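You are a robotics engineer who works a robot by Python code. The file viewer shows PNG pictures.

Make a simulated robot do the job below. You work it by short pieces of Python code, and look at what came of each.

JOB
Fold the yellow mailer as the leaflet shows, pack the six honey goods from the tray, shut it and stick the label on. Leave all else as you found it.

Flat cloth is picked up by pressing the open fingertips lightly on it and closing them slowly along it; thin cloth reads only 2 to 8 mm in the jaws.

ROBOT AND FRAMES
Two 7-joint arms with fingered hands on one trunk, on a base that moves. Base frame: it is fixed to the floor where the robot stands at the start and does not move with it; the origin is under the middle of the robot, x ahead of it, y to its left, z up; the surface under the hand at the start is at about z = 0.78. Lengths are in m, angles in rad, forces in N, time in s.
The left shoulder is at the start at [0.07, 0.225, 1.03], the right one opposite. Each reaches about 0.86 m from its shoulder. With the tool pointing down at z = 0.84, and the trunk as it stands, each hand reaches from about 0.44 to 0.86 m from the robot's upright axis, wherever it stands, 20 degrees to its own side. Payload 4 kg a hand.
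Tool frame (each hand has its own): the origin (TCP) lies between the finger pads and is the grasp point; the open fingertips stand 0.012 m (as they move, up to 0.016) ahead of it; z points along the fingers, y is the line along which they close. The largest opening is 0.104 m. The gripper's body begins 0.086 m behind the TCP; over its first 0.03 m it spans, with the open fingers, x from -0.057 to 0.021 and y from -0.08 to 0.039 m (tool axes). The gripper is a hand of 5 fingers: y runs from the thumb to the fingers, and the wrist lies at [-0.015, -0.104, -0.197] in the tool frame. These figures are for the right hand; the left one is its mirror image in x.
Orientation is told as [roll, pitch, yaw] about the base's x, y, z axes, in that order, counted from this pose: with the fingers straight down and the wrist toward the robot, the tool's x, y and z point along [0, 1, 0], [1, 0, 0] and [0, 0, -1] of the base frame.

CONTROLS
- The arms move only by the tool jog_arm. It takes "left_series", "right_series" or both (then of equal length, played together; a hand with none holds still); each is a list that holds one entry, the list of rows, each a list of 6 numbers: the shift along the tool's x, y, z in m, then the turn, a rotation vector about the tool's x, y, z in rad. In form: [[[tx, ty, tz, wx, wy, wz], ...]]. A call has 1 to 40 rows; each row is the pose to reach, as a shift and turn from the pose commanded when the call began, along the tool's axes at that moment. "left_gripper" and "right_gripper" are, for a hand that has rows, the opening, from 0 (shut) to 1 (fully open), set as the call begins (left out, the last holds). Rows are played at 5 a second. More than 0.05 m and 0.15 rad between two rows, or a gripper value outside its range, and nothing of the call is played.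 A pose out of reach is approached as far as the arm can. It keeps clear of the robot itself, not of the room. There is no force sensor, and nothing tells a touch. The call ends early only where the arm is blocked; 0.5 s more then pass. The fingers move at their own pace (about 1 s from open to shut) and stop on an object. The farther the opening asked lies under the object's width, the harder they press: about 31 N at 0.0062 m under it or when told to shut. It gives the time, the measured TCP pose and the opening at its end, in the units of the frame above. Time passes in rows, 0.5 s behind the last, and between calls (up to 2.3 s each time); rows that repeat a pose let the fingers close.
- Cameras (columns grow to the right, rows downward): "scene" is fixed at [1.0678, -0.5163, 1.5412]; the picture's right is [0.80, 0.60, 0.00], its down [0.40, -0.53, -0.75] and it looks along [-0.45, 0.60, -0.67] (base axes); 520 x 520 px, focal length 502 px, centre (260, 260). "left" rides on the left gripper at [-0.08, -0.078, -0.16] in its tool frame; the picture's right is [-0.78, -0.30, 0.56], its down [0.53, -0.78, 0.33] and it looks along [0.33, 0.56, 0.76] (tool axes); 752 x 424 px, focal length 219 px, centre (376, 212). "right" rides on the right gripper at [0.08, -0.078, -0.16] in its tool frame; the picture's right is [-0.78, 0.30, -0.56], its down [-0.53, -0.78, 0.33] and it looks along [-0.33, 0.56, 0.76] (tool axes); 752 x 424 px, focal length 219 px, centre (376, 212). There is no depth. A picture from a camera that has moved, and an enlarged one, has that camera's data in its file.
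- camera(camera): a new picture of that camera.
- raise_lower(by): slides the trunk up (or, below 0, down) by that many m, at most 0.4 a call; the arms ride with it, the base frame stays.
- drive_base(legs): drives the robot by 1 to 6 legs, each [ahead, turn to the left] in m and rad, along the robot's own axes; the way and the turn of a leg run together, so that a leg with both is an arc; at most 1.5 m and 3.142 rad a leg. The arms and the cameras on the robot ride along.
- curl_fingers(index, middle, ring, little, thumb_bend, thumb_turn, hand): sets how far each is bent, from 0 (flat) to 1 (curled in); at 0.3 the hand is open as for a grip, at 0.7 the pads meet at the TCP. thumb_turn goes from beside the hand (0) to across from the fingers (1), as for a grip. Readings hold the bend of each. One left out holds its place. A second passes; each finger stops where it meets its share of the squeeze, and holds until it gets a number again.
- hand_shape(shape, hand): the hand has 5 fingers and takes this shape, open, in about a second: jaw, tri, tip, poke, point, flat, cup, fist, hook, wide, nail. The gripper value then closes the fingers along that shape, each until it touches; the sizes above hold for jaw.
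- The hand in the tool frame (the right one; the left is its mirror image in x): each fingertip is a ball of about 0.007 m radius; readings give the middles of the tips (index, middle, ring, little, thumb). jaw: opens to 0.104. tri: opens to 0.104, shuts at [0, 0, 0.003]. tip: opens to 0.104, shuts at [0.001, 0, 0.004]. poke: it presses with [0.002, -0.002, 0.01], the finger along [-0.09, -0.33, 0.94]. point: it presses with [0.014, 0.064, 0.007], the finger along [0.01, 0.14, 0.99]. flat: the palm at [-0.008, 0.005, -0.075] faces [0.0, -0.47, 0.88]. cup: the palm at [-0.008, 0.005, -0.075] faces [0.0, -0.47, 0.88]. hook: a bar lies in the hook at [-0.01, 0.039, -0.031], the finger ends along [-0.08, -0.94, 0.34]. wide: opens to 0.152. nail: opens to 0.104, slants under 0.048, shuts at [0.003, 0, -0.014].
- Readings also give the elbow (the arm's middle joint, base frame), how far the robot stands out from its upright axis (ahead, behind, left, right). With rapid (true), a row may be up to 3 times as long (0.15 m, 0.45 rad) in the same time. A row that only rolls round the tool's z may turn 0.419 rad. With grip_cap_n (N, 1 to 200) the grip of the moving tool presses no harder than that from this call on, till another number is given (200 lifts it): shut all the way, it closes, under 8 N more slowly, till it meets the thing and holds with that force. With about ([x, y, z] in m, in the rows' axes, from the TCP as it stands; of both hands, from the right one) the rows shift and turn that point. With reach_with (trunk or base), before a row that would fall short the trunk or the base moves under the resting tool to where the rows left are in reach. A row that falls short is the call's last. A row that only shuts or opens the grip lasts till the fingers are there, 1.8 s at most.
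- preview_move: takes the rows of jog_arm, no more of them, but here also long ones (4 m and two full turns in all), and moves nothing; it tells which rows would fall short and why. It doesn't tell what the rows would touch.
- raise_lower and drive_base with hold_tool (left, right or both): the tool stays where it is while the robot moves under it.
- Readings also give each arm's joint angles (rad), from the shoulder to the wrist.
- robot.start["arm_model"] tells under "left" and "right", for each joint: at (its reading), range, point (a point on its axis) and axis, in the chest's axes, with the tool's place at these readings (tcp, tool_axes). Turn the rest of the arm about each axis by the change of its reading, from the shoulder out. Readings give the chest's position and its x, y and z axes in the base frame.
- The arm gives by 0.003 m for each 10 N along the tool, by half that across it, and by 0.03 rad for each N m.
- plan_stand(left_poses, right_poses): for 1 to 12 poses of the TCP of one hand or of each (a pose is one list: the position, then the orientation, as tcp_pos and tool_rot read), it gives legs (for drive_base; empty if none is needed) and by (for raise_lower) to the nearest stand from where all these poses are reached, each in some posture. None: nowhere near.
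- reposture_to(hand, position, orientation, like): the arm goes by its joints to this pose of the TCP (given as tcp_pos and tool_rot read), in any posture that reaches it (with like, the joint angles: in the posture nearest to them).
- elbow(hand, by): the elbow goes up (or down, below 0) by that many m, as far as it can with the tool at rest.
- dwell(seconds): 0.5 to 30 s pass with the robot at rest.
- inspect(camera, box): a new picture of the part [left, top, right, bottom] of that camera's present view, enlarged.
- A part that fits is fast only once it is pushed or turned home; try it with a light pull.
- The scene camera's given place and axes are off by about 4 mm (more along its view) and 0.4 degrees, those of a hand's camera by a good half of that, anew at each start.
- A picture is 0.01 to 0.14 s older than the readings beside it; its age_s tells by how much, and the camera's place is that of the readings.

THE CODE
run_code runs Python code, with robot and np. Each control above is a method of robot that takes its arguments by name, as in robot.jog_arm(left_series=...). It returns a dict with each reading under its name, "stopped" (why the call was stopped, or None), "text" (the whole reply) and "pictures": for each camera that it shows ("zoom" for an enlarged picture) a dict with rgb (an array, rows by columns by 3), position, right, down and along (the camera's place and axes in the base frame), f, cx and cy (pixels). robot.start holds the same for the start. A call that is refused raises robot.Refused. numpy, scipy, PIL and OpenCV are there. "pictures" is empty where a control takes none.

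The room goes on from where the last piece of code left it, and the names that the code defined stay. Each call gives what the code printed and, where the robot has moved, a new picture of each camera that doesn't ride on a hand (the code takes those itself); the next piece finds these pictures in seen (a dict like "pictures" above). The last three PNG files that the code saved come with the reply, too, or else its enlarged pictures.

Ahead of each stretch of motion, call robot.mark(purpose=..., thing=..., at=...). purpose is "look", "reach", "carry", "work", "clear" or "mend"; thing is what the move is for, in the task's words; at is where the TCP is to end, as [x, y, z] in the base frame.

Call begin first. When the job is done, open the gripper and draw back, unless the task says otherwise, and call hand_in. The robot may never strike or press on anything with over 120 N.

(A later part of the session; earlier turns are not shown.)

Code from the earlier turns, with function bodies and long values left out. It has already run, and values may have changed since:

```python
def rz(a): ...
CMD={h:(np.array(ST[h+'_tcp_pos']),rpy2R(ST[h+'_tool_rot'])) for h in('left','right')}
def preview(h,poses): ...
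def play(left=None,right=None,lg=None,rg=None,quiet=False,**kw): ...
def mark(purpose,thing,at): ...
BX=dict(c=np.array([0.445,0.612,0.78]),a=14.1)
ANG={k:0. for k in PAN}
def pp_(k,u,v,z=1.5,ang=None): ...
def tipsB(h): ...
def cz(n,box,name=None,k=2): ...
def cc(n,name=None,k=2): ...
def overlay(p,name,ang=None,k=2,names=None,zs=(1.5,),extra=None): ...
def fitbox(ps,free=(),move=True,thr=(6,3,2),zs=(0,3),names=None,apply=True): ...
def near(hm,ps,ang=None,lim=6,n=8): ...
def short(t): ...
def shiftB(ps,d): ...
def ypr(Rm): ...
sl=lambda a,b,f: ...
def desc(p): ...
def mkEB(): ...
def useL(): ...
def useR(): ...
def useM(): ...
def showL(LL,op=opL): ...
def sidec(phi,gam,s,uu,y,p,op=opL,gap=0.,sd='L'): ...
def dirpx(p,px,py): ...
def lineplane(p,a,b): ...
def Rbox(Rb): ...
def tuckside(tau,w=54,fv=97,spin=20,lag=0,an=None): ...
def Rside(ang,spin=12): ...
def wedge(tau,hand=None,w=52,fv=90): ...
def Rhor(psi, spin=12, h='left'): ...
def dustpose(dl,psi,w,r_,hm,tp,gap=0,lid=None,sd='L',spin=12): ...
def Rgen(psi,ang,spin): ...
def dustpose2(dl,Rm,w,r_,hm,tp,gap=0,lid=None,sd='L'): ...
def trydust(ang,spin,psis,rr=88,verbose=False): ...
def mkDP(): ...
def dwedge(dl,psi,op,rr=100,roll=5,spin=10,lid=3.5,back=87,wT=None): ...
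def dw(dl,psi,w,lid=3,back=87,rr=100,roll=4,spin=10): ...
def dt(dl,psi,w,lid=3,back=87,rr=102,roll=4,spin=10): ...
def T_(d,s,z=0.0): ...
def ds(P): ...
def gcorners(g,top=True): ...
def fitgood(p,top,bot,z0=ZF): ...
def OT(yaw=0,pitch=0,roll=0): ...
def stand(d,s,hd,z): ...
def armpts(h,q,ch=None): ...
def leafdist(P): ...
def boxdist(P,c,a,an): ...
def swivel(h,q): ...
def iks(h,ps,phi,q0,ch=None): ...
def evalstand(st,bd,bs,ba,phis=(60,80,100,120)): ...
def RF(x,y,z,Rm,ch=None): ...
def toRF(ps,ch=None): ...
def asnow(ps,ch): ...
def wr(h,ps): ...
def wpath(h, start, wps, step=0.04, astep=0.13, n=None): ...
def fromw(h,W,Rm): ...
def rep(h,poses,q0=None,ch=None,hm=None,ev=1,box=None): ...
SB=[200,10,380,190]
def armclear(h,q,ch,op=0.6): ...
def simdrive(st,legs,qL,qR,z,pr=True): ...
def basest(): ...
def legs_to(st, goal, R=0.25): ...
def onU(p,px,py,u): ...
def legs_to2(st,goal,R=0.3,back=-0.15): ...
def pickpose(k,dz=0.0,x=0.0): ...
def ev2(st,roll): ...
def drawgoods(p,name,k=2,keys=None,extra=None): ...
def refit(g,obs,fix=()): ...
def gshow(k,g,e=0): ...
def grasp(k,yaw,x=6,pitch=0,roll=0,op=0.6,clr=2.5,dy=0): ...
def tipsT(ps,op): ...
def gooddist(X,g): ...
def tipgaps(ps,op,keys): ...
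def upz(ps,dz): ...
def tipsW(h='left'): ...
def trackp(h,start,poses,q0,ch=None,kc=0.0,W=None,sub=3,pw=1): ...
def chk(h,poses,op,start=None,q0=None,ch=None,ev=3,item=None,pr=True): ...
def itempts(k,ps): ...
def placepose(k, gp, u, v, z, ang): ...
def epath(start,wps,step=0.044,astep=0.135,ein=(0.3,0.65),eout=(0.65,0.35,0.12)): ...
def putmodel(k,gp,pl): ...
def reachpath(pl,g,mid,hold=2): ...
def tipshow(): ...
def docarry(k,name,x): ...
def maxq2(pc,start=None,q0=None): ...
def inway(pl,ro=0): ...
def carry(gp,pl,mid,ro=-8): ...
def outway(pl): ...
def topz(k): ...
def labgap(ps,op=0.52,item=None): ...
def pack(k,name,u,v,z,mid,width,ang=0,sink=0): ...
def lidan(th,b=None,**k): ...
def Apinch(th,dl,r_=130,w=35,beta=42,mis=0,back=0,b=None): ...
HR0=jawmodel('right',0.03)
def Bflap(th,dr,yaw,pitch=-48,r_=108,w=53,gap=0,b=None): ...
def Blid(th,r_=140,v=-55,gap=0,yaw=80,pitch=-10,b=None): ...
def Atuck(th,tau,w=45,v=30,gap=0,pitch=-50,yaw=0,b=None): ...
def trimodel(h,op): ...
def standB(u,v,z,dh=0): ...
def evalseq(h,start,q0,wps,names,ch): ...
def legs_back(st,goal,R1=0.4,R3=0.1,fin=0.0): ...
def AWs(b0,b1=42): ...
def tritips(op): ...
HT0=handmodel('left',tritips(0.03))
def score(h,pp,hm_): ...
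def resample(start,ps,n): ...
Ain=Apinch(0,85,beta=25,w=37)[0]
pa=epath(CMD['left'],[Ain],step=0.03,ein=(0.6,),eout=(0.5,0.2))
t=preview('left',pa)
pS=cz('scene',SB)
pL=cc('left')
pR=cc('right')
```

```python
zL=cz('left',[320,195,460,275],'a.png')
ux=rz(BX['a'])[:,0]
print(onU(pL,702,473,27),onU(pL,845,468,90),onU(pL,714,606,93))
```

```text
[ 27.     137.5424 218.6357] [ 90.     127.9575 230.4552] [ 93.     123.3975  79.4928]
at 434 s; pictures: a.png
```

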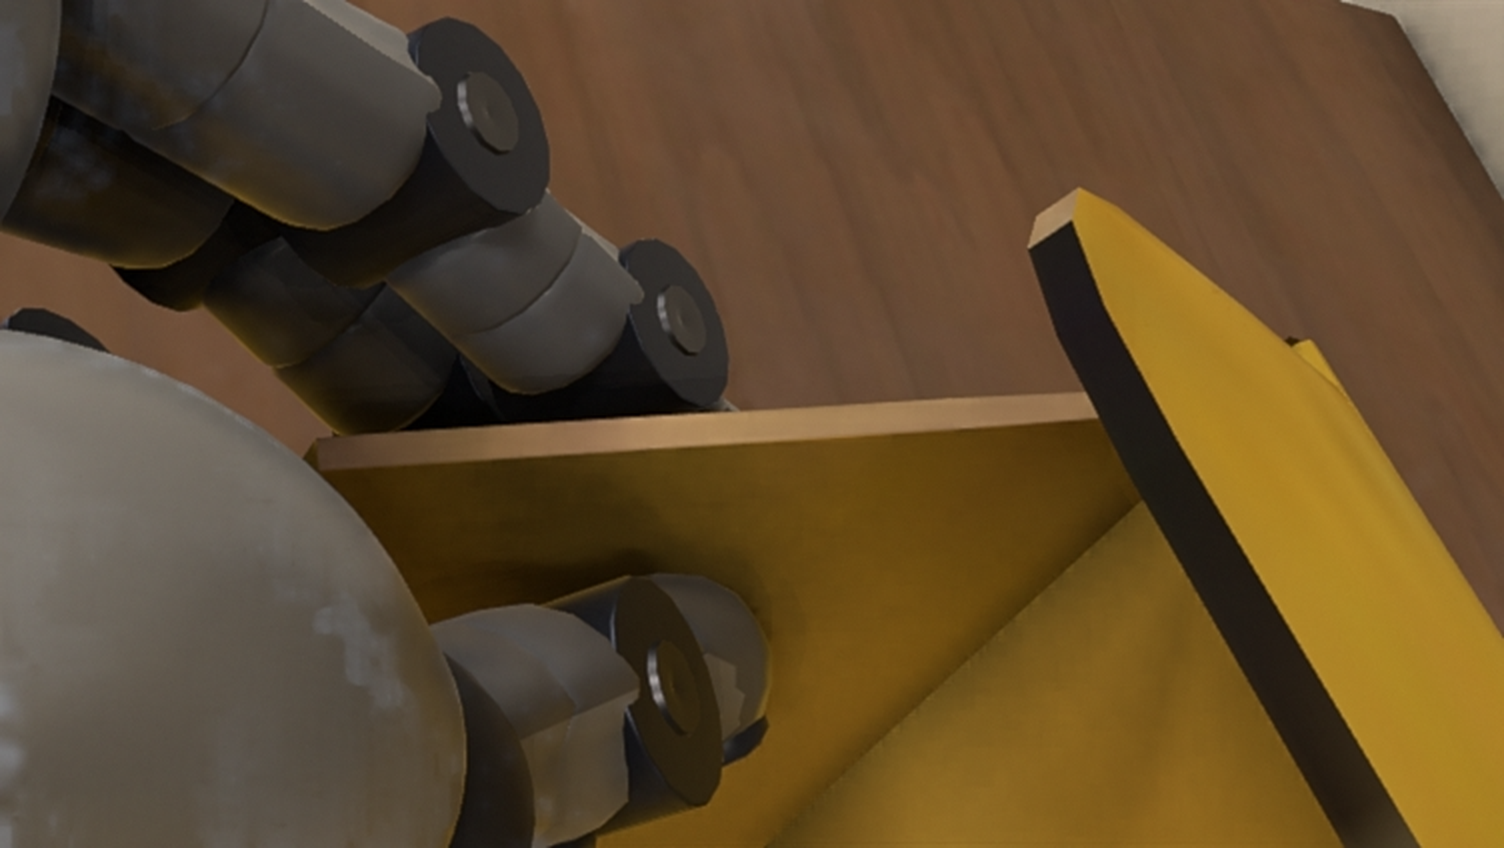

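```python
def Ap_(th,dl=99,mis=10,beta=None,du=0,dv=-3.5,**k):
    beta=25+17*min(th,40)/40 if beta is None else beta
    return shiftB(Apinch(th,dl,mis=mis,beta=beta,w=37,**k)[0],(du,dv,0))
def Bf_(th,dr=103,yaw=66,du=0,dv=2.0,**k): return shiftB(Bflap(th,dr,yaw,**k)[0],(du,dv,0))
drs=[30,38,49,61,73,85,94,100,103]
pB=[Bf_(0,d_,86-20*(d_-30)/73,gap=3 if d_==30 else 0) for d_ in drs]
A1=Ap_(0);pA=[sl(CMD['left'],A1,f) for f in (0,0.05,0.18,0.35,0.55,0.73,0.87,0.96,1)]
for p,d_ in zip(pB,drs): print(d_,desc(p),near(HR0,shiftB(p,(0,-2,0)),lidan(0,dustR=d_),lim=6,n=4))
tA=preview('left',pA);tB=preview('right',pB);print(short(tA),short(tB))
if tA.startswith('every') and tB.startswith('every'):
    mark('work','lid dust flaps',pB[-1][0]);r=play(left=pA,right=pB);print(tipsB('left').round(1),tipsB('right').round(1))
```

```text
30 ([82.0, -181.0, 181.0], [86.0, -48.0, -0.0]) indexD-dustR:3o indexM-dustR:5o
38 ([73.0, -177.0, 181.0], [84.0, -48.0, 0.0]) indexD-dustR:0o indexM-dustR:3o
49 ([64.0, -171.0, 181.0], [81.0, -48.0, 0.0]) indexD-dustR:-0o indexM-dustR:4o
61 ([55.0, -164.0, 181.0], [78.0, -48.0, 0.0]) indexD-dustR:-0o indexM-dustR:5o
73 ([49.0, -154.0, 181.0], [74.0, -48.0, -0.0]) indexD-dustR:-0o
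85 ([45.0, -144.0, 181.0], [71.0, -48.0, 0.0]) indexD-dustR:0o
94 ([43.0, -136.0, 181.0], [68.0, -48.0, 0.0]) indexD-dustR:-0o middleD-dustR:4o middleM-dustR:5o
100 ([42.0, -130.0, 181.0], [67.0, -48.0, 0.0]) indexD-dustR:0o middleD-dustR:3o middleM-dustR:3o
103 ([42.0, -127.0, 181.0], [66.0, -48.0, 0.0]) indexD-dustR:0o middleD-dustR:3o middleM-dustR:3o
every row is in reach every row is in reach
left tcp [0.3419 0.7474 0.9875] rpy [-65.2  -0.6 114.1] err mm [ 0.9  1.2 -1.2] deg [0.7 0.1 0.4] gap 0.0009 q [ 0.48  0.02 -0.61  2.02 -0.91 -1.8   2.09]
right tcp [0.4314 0.521  0.962 ] rpy [ -0.3 -47.9  90.6] err mm [ 0.3 -0.7  0.9] deg [-0.1 -0.2 -0.3] gap 0.0053 q [ 0.64  0.72 -0.58  1.72 -1.16  0.72  2.16]
[[ 59.9 120.7 208.3]
 [ 52.6 120.3 194.4]
 [-14.5 111.  211.9]
 [-24.8 109.  203.4]
 [ 56.8 109.2 204.3]] [[  40.3 -117.1  186.8]
 [  55.1 -125.9  185.2]
 [  69.6 -133.   189. ]
 [  81.1 -147.5  198.6]
 [  40.6 -133.3  173.1]]
at 436 s; pictures: scene
```

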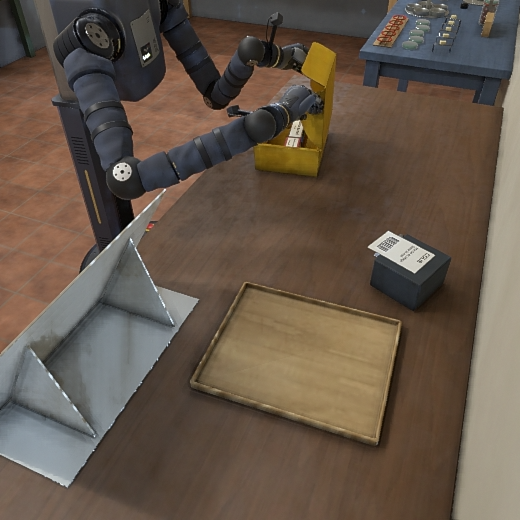

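```python
ANG.update(dustL=99,dustR=103)
pS=cz('scene',SB);pL=cc('left');pR=cc('right')
overlay(pS,'a.png');overlay(pL,'b.png');overlay(pR,'c.png')
```

```text
at 436 s; pictures: a.png, b.png, c.png
```

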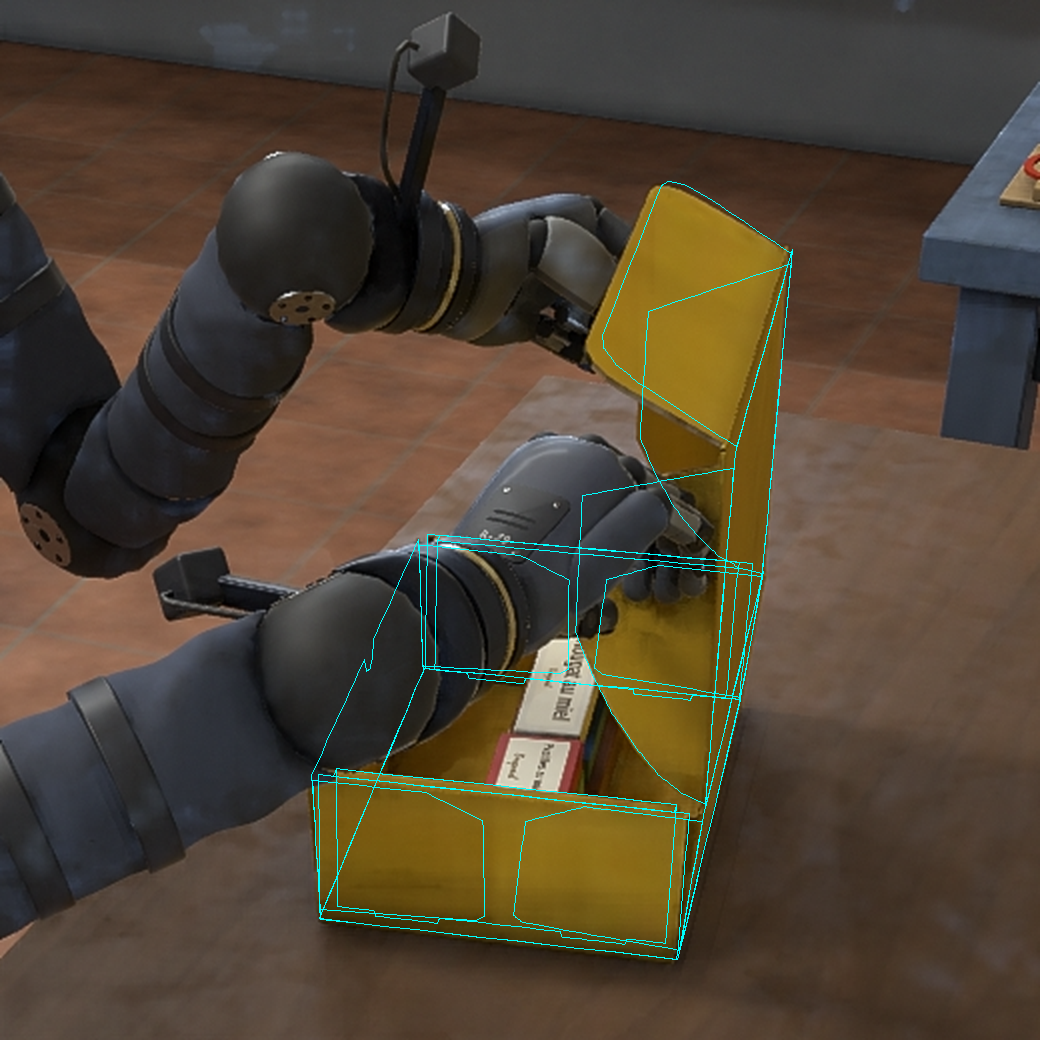

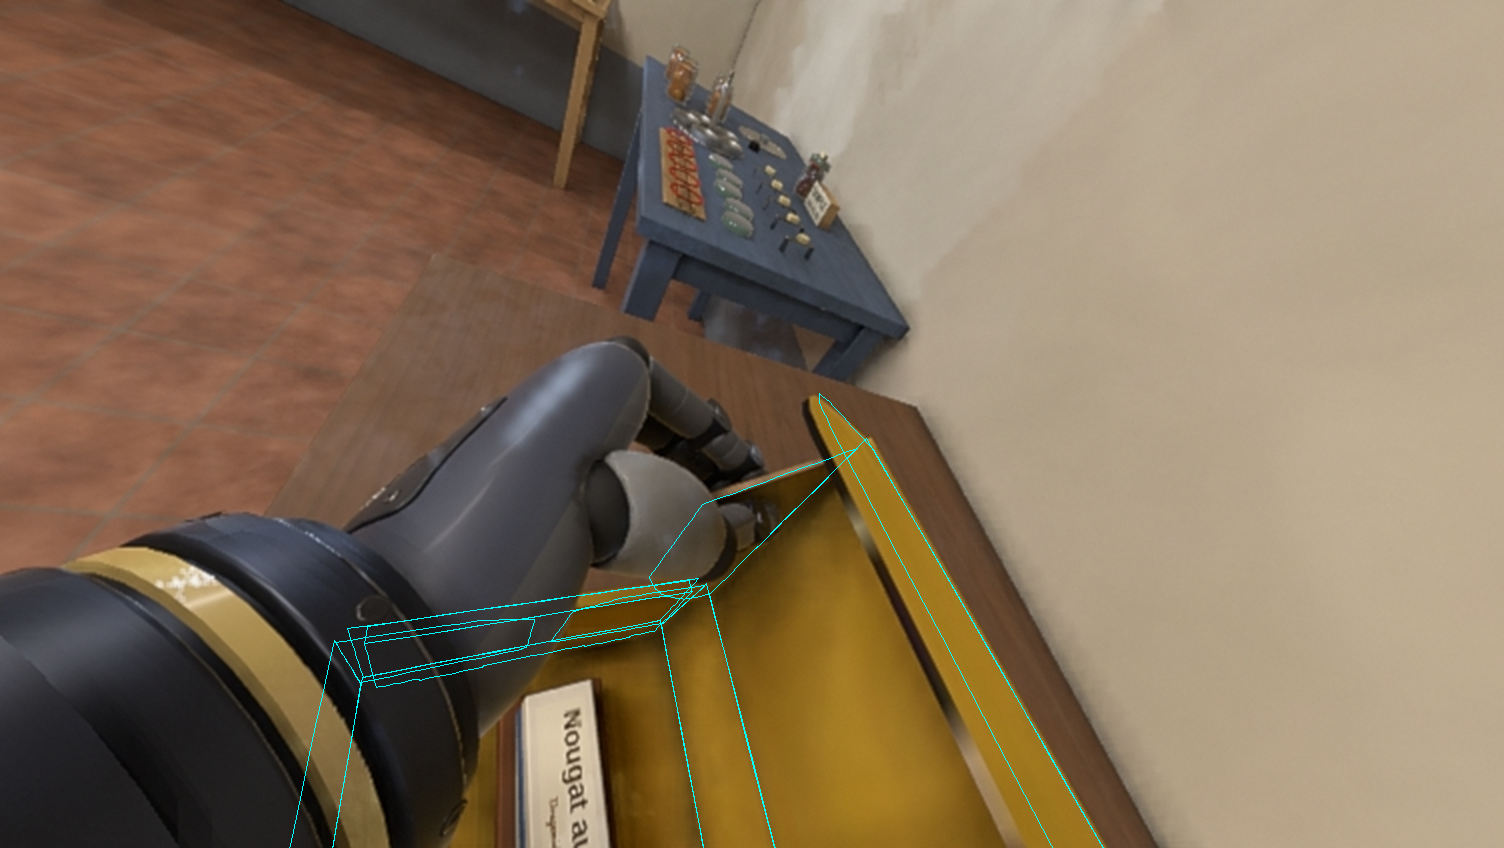

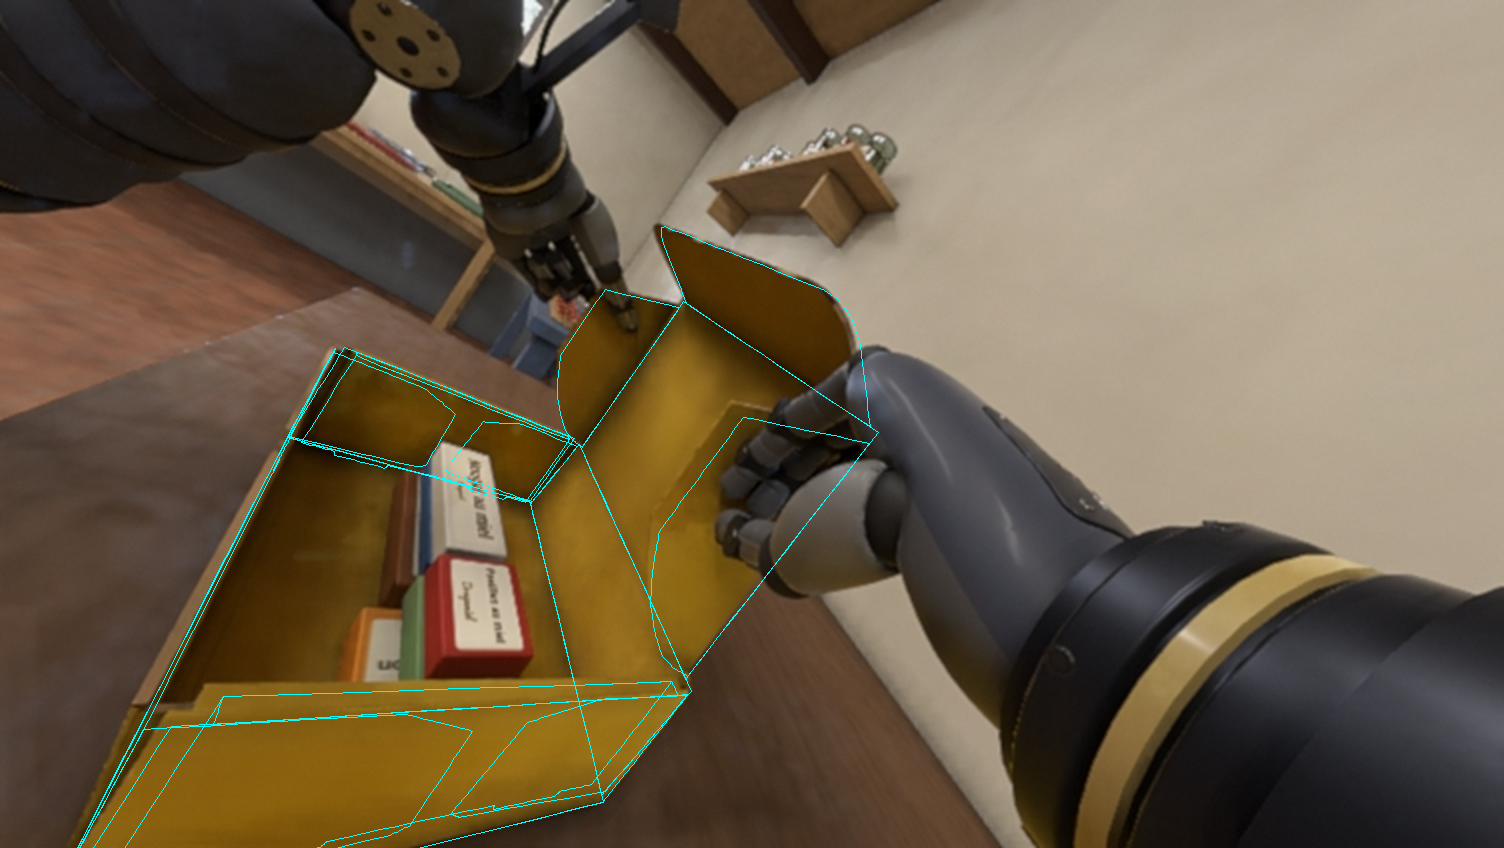

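```python
ths=[3,6,10,14,17.5,20]
pA=[Ap_(t_,du=-1.5*min(t_/10,1)) for t_ in ths];pB=[Bf_(t_,du=-1.5*min(t_/10,1)) for t_ in ths]
chk('right',pB,0.03,pr=False)
tA=preview('left',pA);tB=preview('right',pB);print(short(tA),short(tB))
if tA.startswith('every') and tB.startswith('every'):
    mark('work','lid',pA[-1][0]);r=play(left=pA,right=pB);print(tipsB('left').round(1),tipsB('right').round(1))
```

```text
n 6 worst: e0.0 wd 422..446 leaf130 armbox189 armtable106 hand-0(@0) m0.68 q [ 0.53  0.8  -0.61  1.83 -1.09  0.63  2.08] sw58
every row is in reach every row is in reach
left tcp [0.2991 0.7292 0.966 ] rpy [-76.8  -0.6 114. ] err mm [ 2.   3.2 -2. ] deg [ 0.4 -0.1  0.2] gap 0.0 q [ 0.28  0.13 -0.74  2.13 -1.08 -1.7   2.35]
right tcp [0.3949 0.5054 0.9382] rpy [ -0.2 -48.1  90.6] err mm [-0.3  0.2  1.7] deg [ 0.1 -0.1 -0.2] gap 0.0044 q [ 0.5   0.78 -0.56  1.85 -1.15  0.65  2.12]
[[ 15.3 123.2 196. ]
 [ 10.1 121.9 178.3]
 [-60.5 112.7 176.3]
 [-68.9 110.8 165.8]
 [ 11.8 110.  186.2]] [[  -0.1 -117.1  161.5]
 [  16.6 -123.1  162.2]
 [  30.  -131.9  165.2]
 [  41.5 -146.4  174.7]
 [   0.9 -132.2  149.3]]
at 438 s; pictures: scene
```

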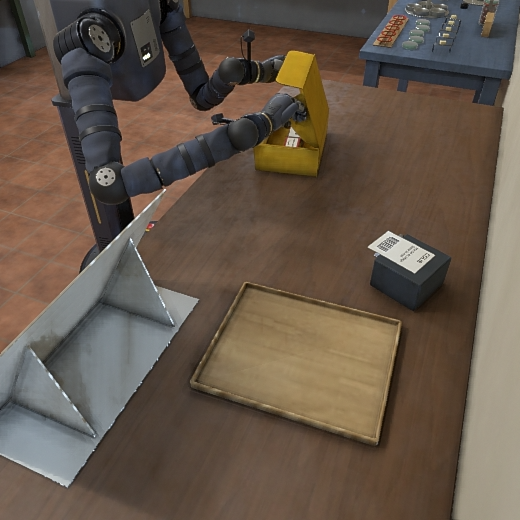

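```python
ANG.update(lidan(20))
pS=cz('scene',SB);pL=cc('left');pR=cc('right')
overlay(pS,'a.png');overlay(pL,'b.png');overlay(pR,'c.png')
```

```text
at 438 s; pictures: a.png, b.png, c.png
```

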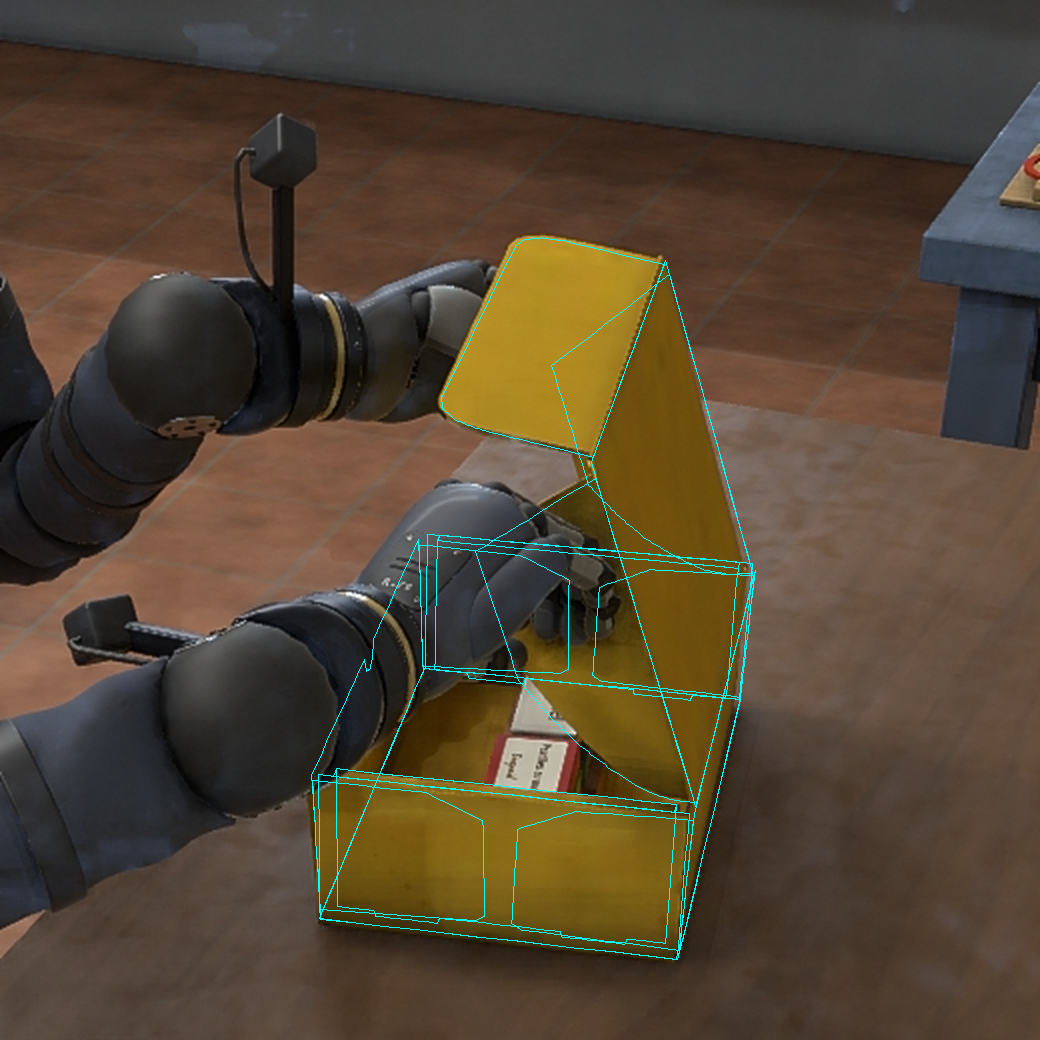

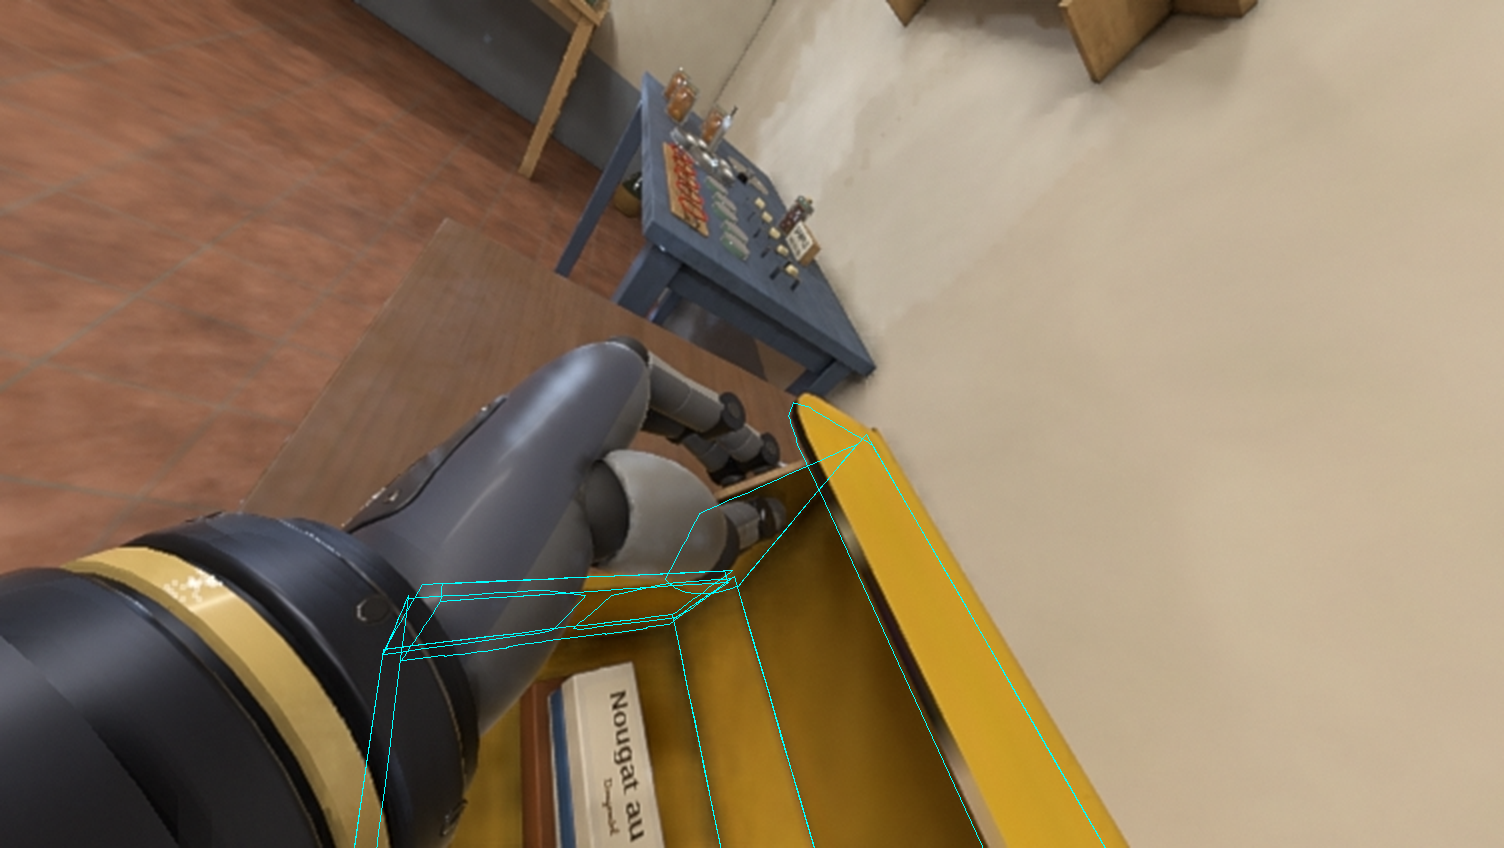

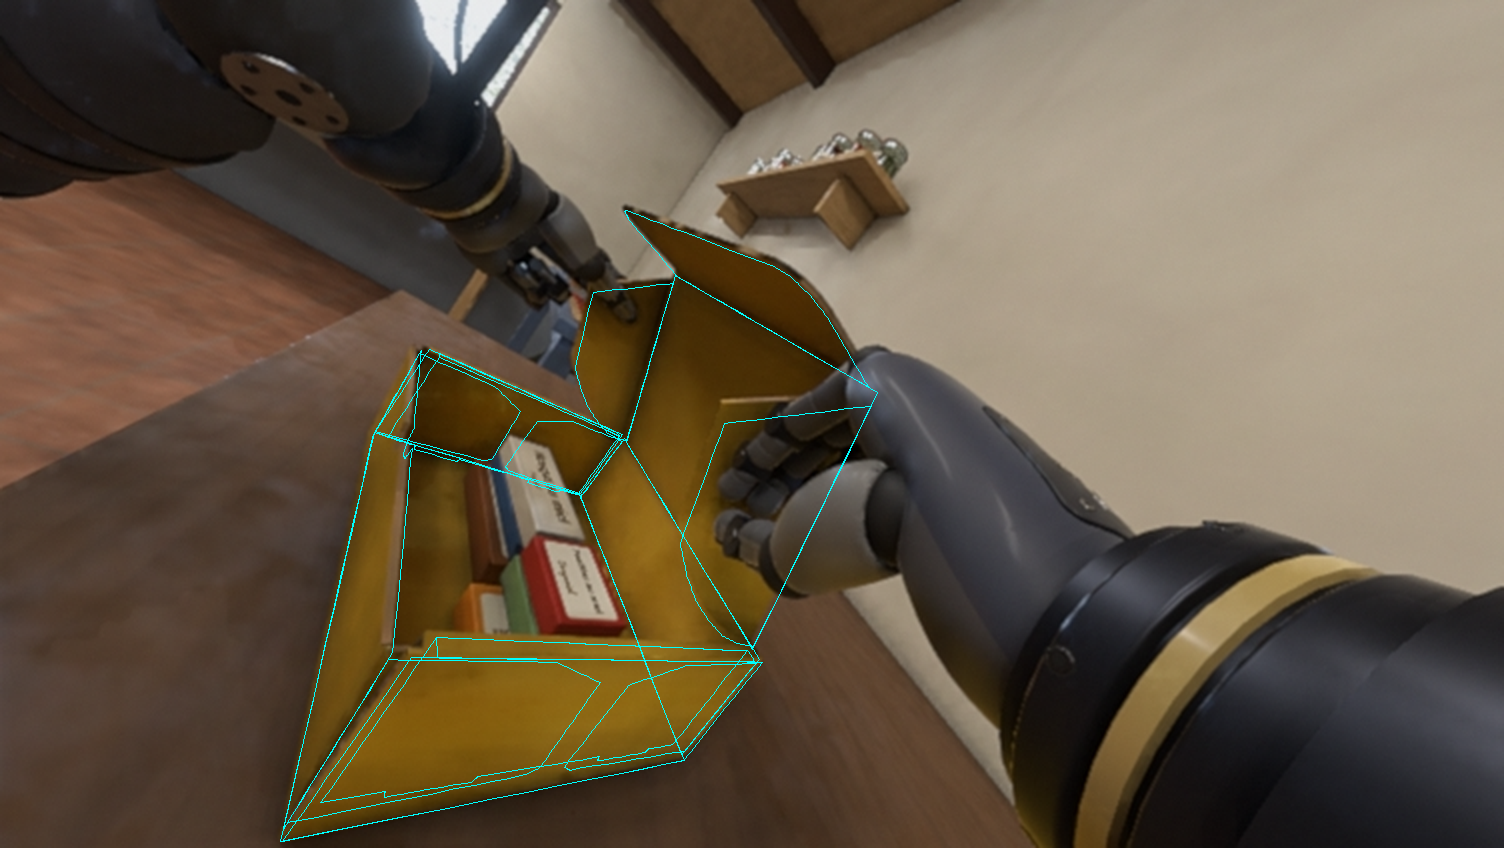

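```python
x=fitbox([pS],free=('lid','back','tuck'),thr=(6,3,2),apply=False)
z1=cz('right',[270,180,350,240],'a.png');z2=cz('right',[310,285,400,345],'b.png');z3=cz('left',[280,230,420,320],'c.png')
print(onU(pL,716,495,pp_('dustL',301.5,191.5)[0]+4),pp_('dustL',301.5,191.5))
```

```text
fit dxy,da [-2.7   1.4   0.31] {'lid': 20.4, 'back': 89.4, 'tuck': 62.8} n [266] of [333] med 0.22
[-17.1409 116.8931 191.2576] [-21.1409 112.7179 183.8304]
at 438 s; pictures: a.png, b.png, c.png
```

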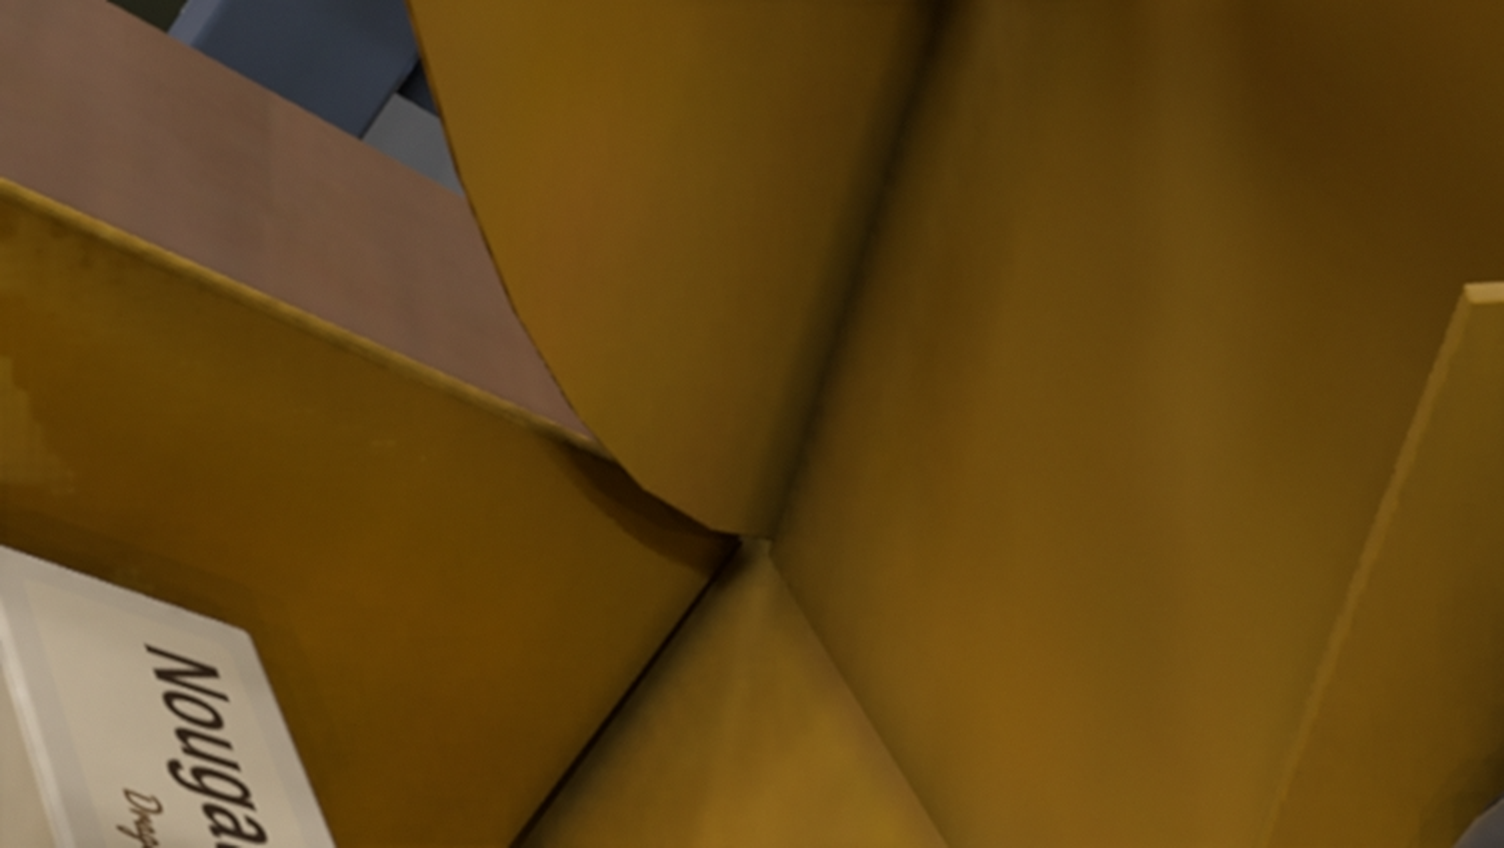

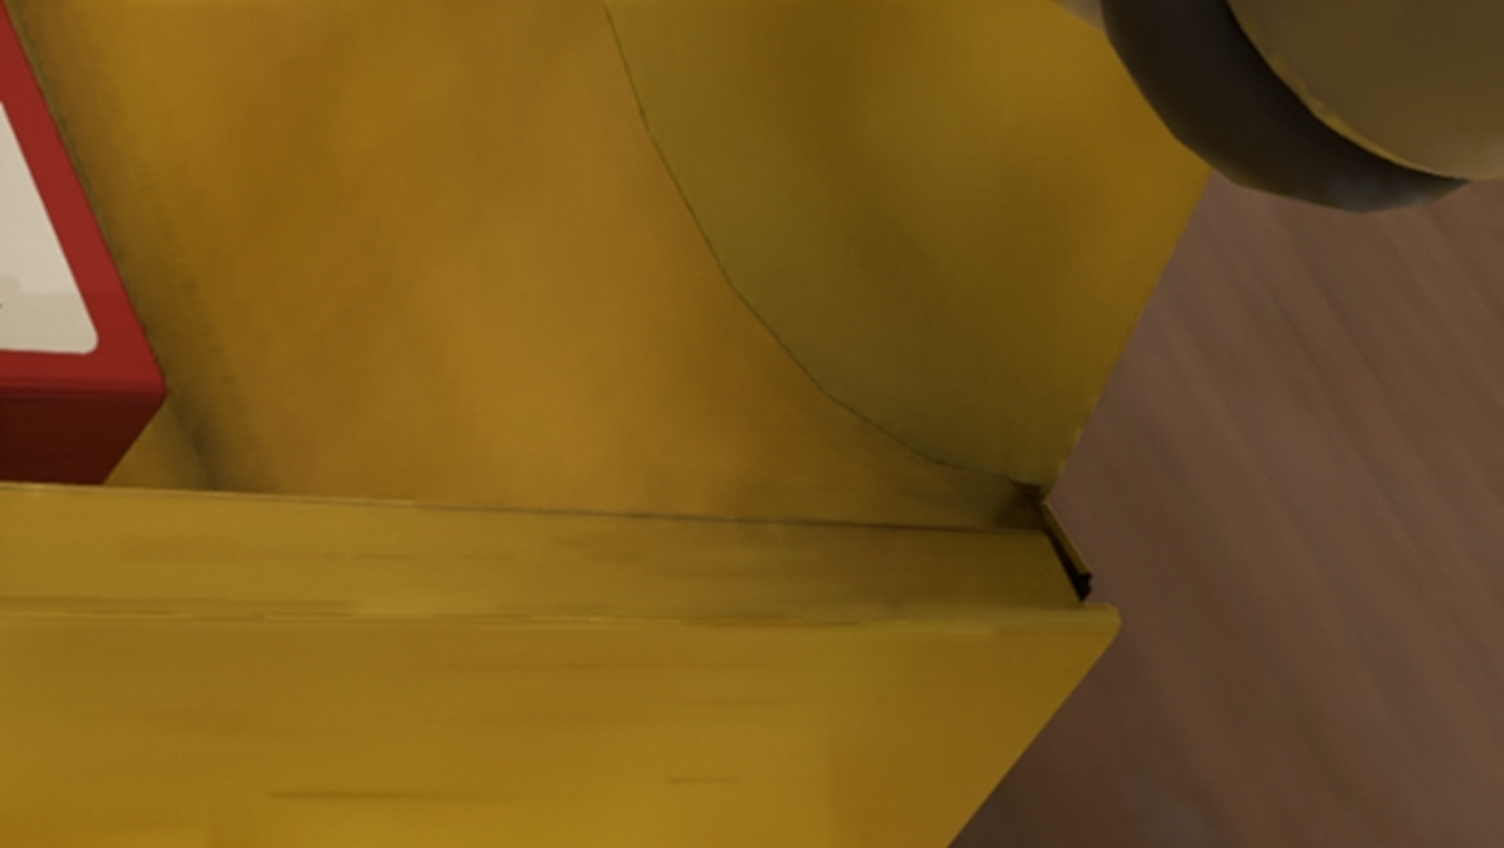

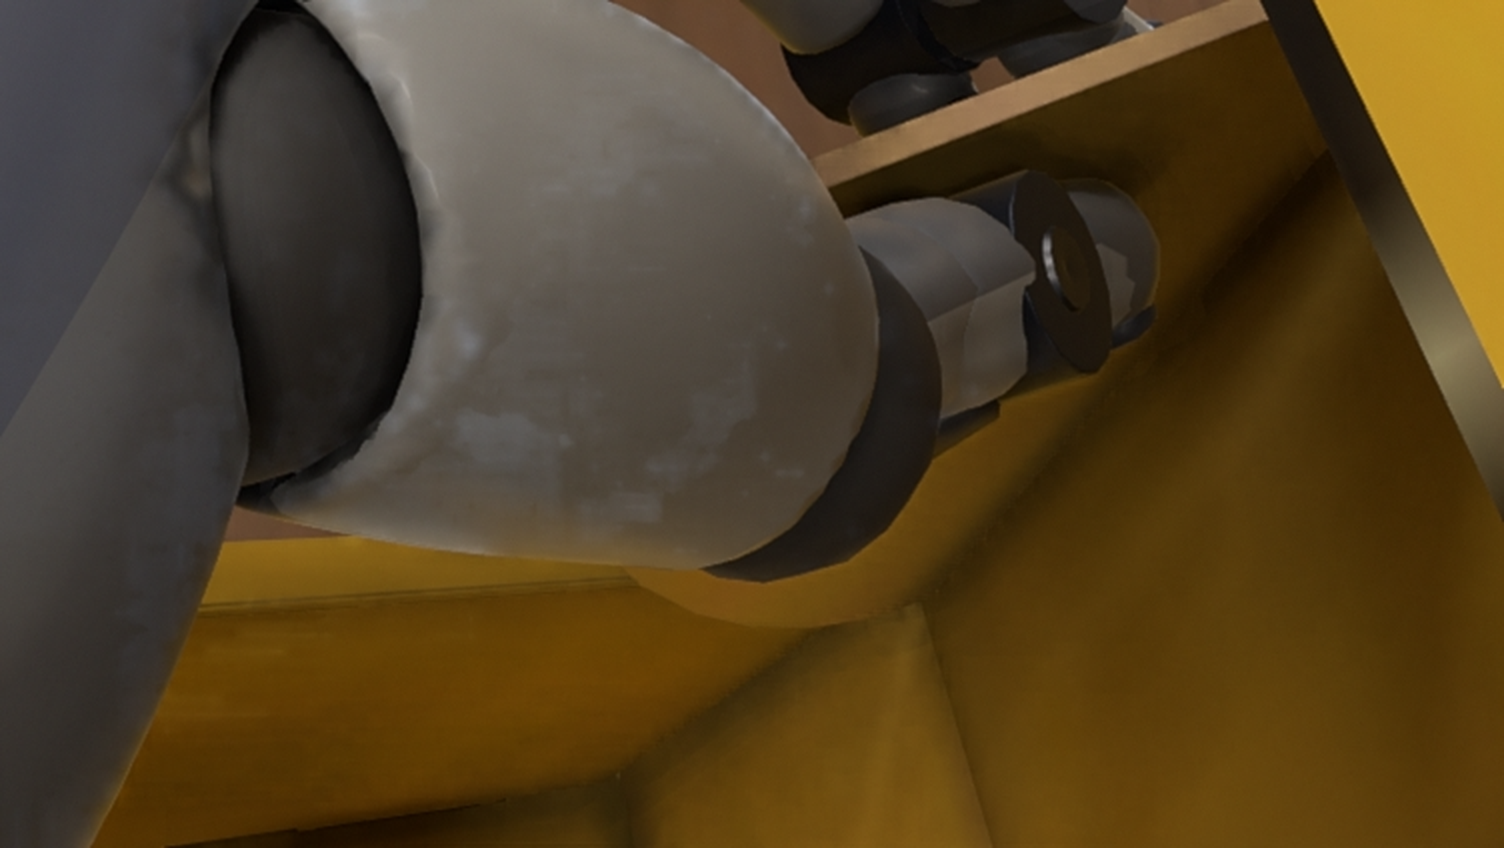

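```python
ths=[23,27,31.5,36,39.5,42]
pA=[Ap_(t_,du=-2,dv=-4.5,beta=25+19*t_/42) for t_ in ths];pB=[Bf_(t_,du=-2,r_=110,w=52) for t_ in ths]
chk('right',pB,0.03,pr=False)
an=lidan(42);print(near(HT0,pA[-1],an,lim=20),'|',near(HR0,pB[-1],an,lim=20,n=12))
tA=preview('left',pA);tB=preview('right',pB);print(short(tA),short(tB))
if tA.startswith('every') and tB.startswith('every'):
    mark('work','lid',pA[-1][0]);r=play(left=pA,right=pB);print(tipsB('left').round(1),tipsB('right').round(1))
```

```text
n 6 worst: e0.0 wd 411..417 leaf132 armbox175 armtable103 hand-0(@0) m0.64 q [ 0.39  0.81 -0.58  1.88 -1.06  0.6   1.97] sw59
indexD-dustL:-6o middleD-dustL:-3o indexM-dustL:0o thumbD-dustL:5i ringM-dustL:8o ringD-dustL:8o middleM-dustL:10o thumbP-dustL:13i | indexD-dustR:-2o middleM-dustR:-1o middleD-dustR:-1o indexM-dustR:4o middleP-dustR:5o ringM-dustR:5o ringD-dustR:5o ringM-lid:10i middleP-lid:10i middleM-lid:10i ringP-lid:11i ringP-dustR:11o
every row is in reach every row is in reach
left tcp [0.2652 0.7122 0.9298] rpy [-88.8  -0.9 114.3] err mm [ 0.2  2.1 -0.1] deg [ 0.5 -0.6  0.3] gap 0.0 q [ 0.14  0.24 -0.85  2.08 -1.3  -1.62  2.71]
right tcp [0.3709 0.4933 0.9012] rpy [ -0.2 -48.1  90.6] err mm [-0.8 -0.8  1.4] deg [ 0.1 -0.1 -0.2] gap 0.0047 q [ 0.36  0.79 -0.53  1.88 -1.11  0.62  2.  ]
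[[ -25.   123.2  158.1]
 [ -24.7  121.1  141.5]
 [ -94.9  111.3  125.9]
 [-101.   109.3  113.9]
 [ -25.6  110.4  149.2]] [[ -27.  -118.   124.5]
 [ -10.3 -124.1  125.2]
 [   3.1 -132.8  128.2]
 [  14.6 -147.4  137.7]
 [ -26.  -133.2  112.3]]
at 440 s; pictures: scene
```

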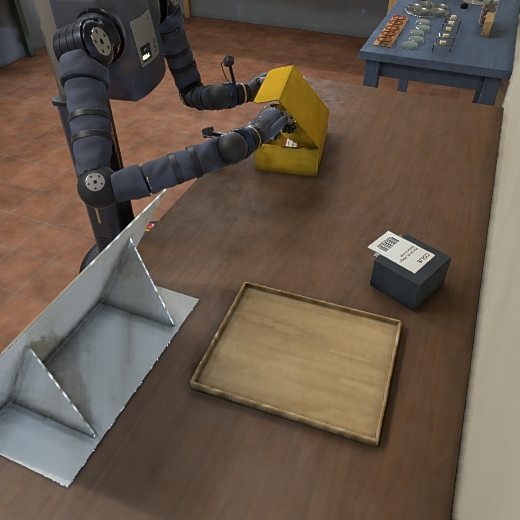

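```python
ANG.update(lidan(42))
pS=cz('scene',SB);pL=cc('left');pR=cc('right')
x=fitbox([pS],free=('lid','back','tuck'),thr=(8,4,2))
overlay(pS,'a.png');overlay(pL,'b.png');overlay(pR,'c.png')
```

```text
fit dxy,da [-2.51  1.48  0.55] {'lid': 41.4, 'back': 90.8, 'tuck': 62.0} n [235] of [265] med 0.31
at 440 s; pictures: a.png, b.png, c.png
```

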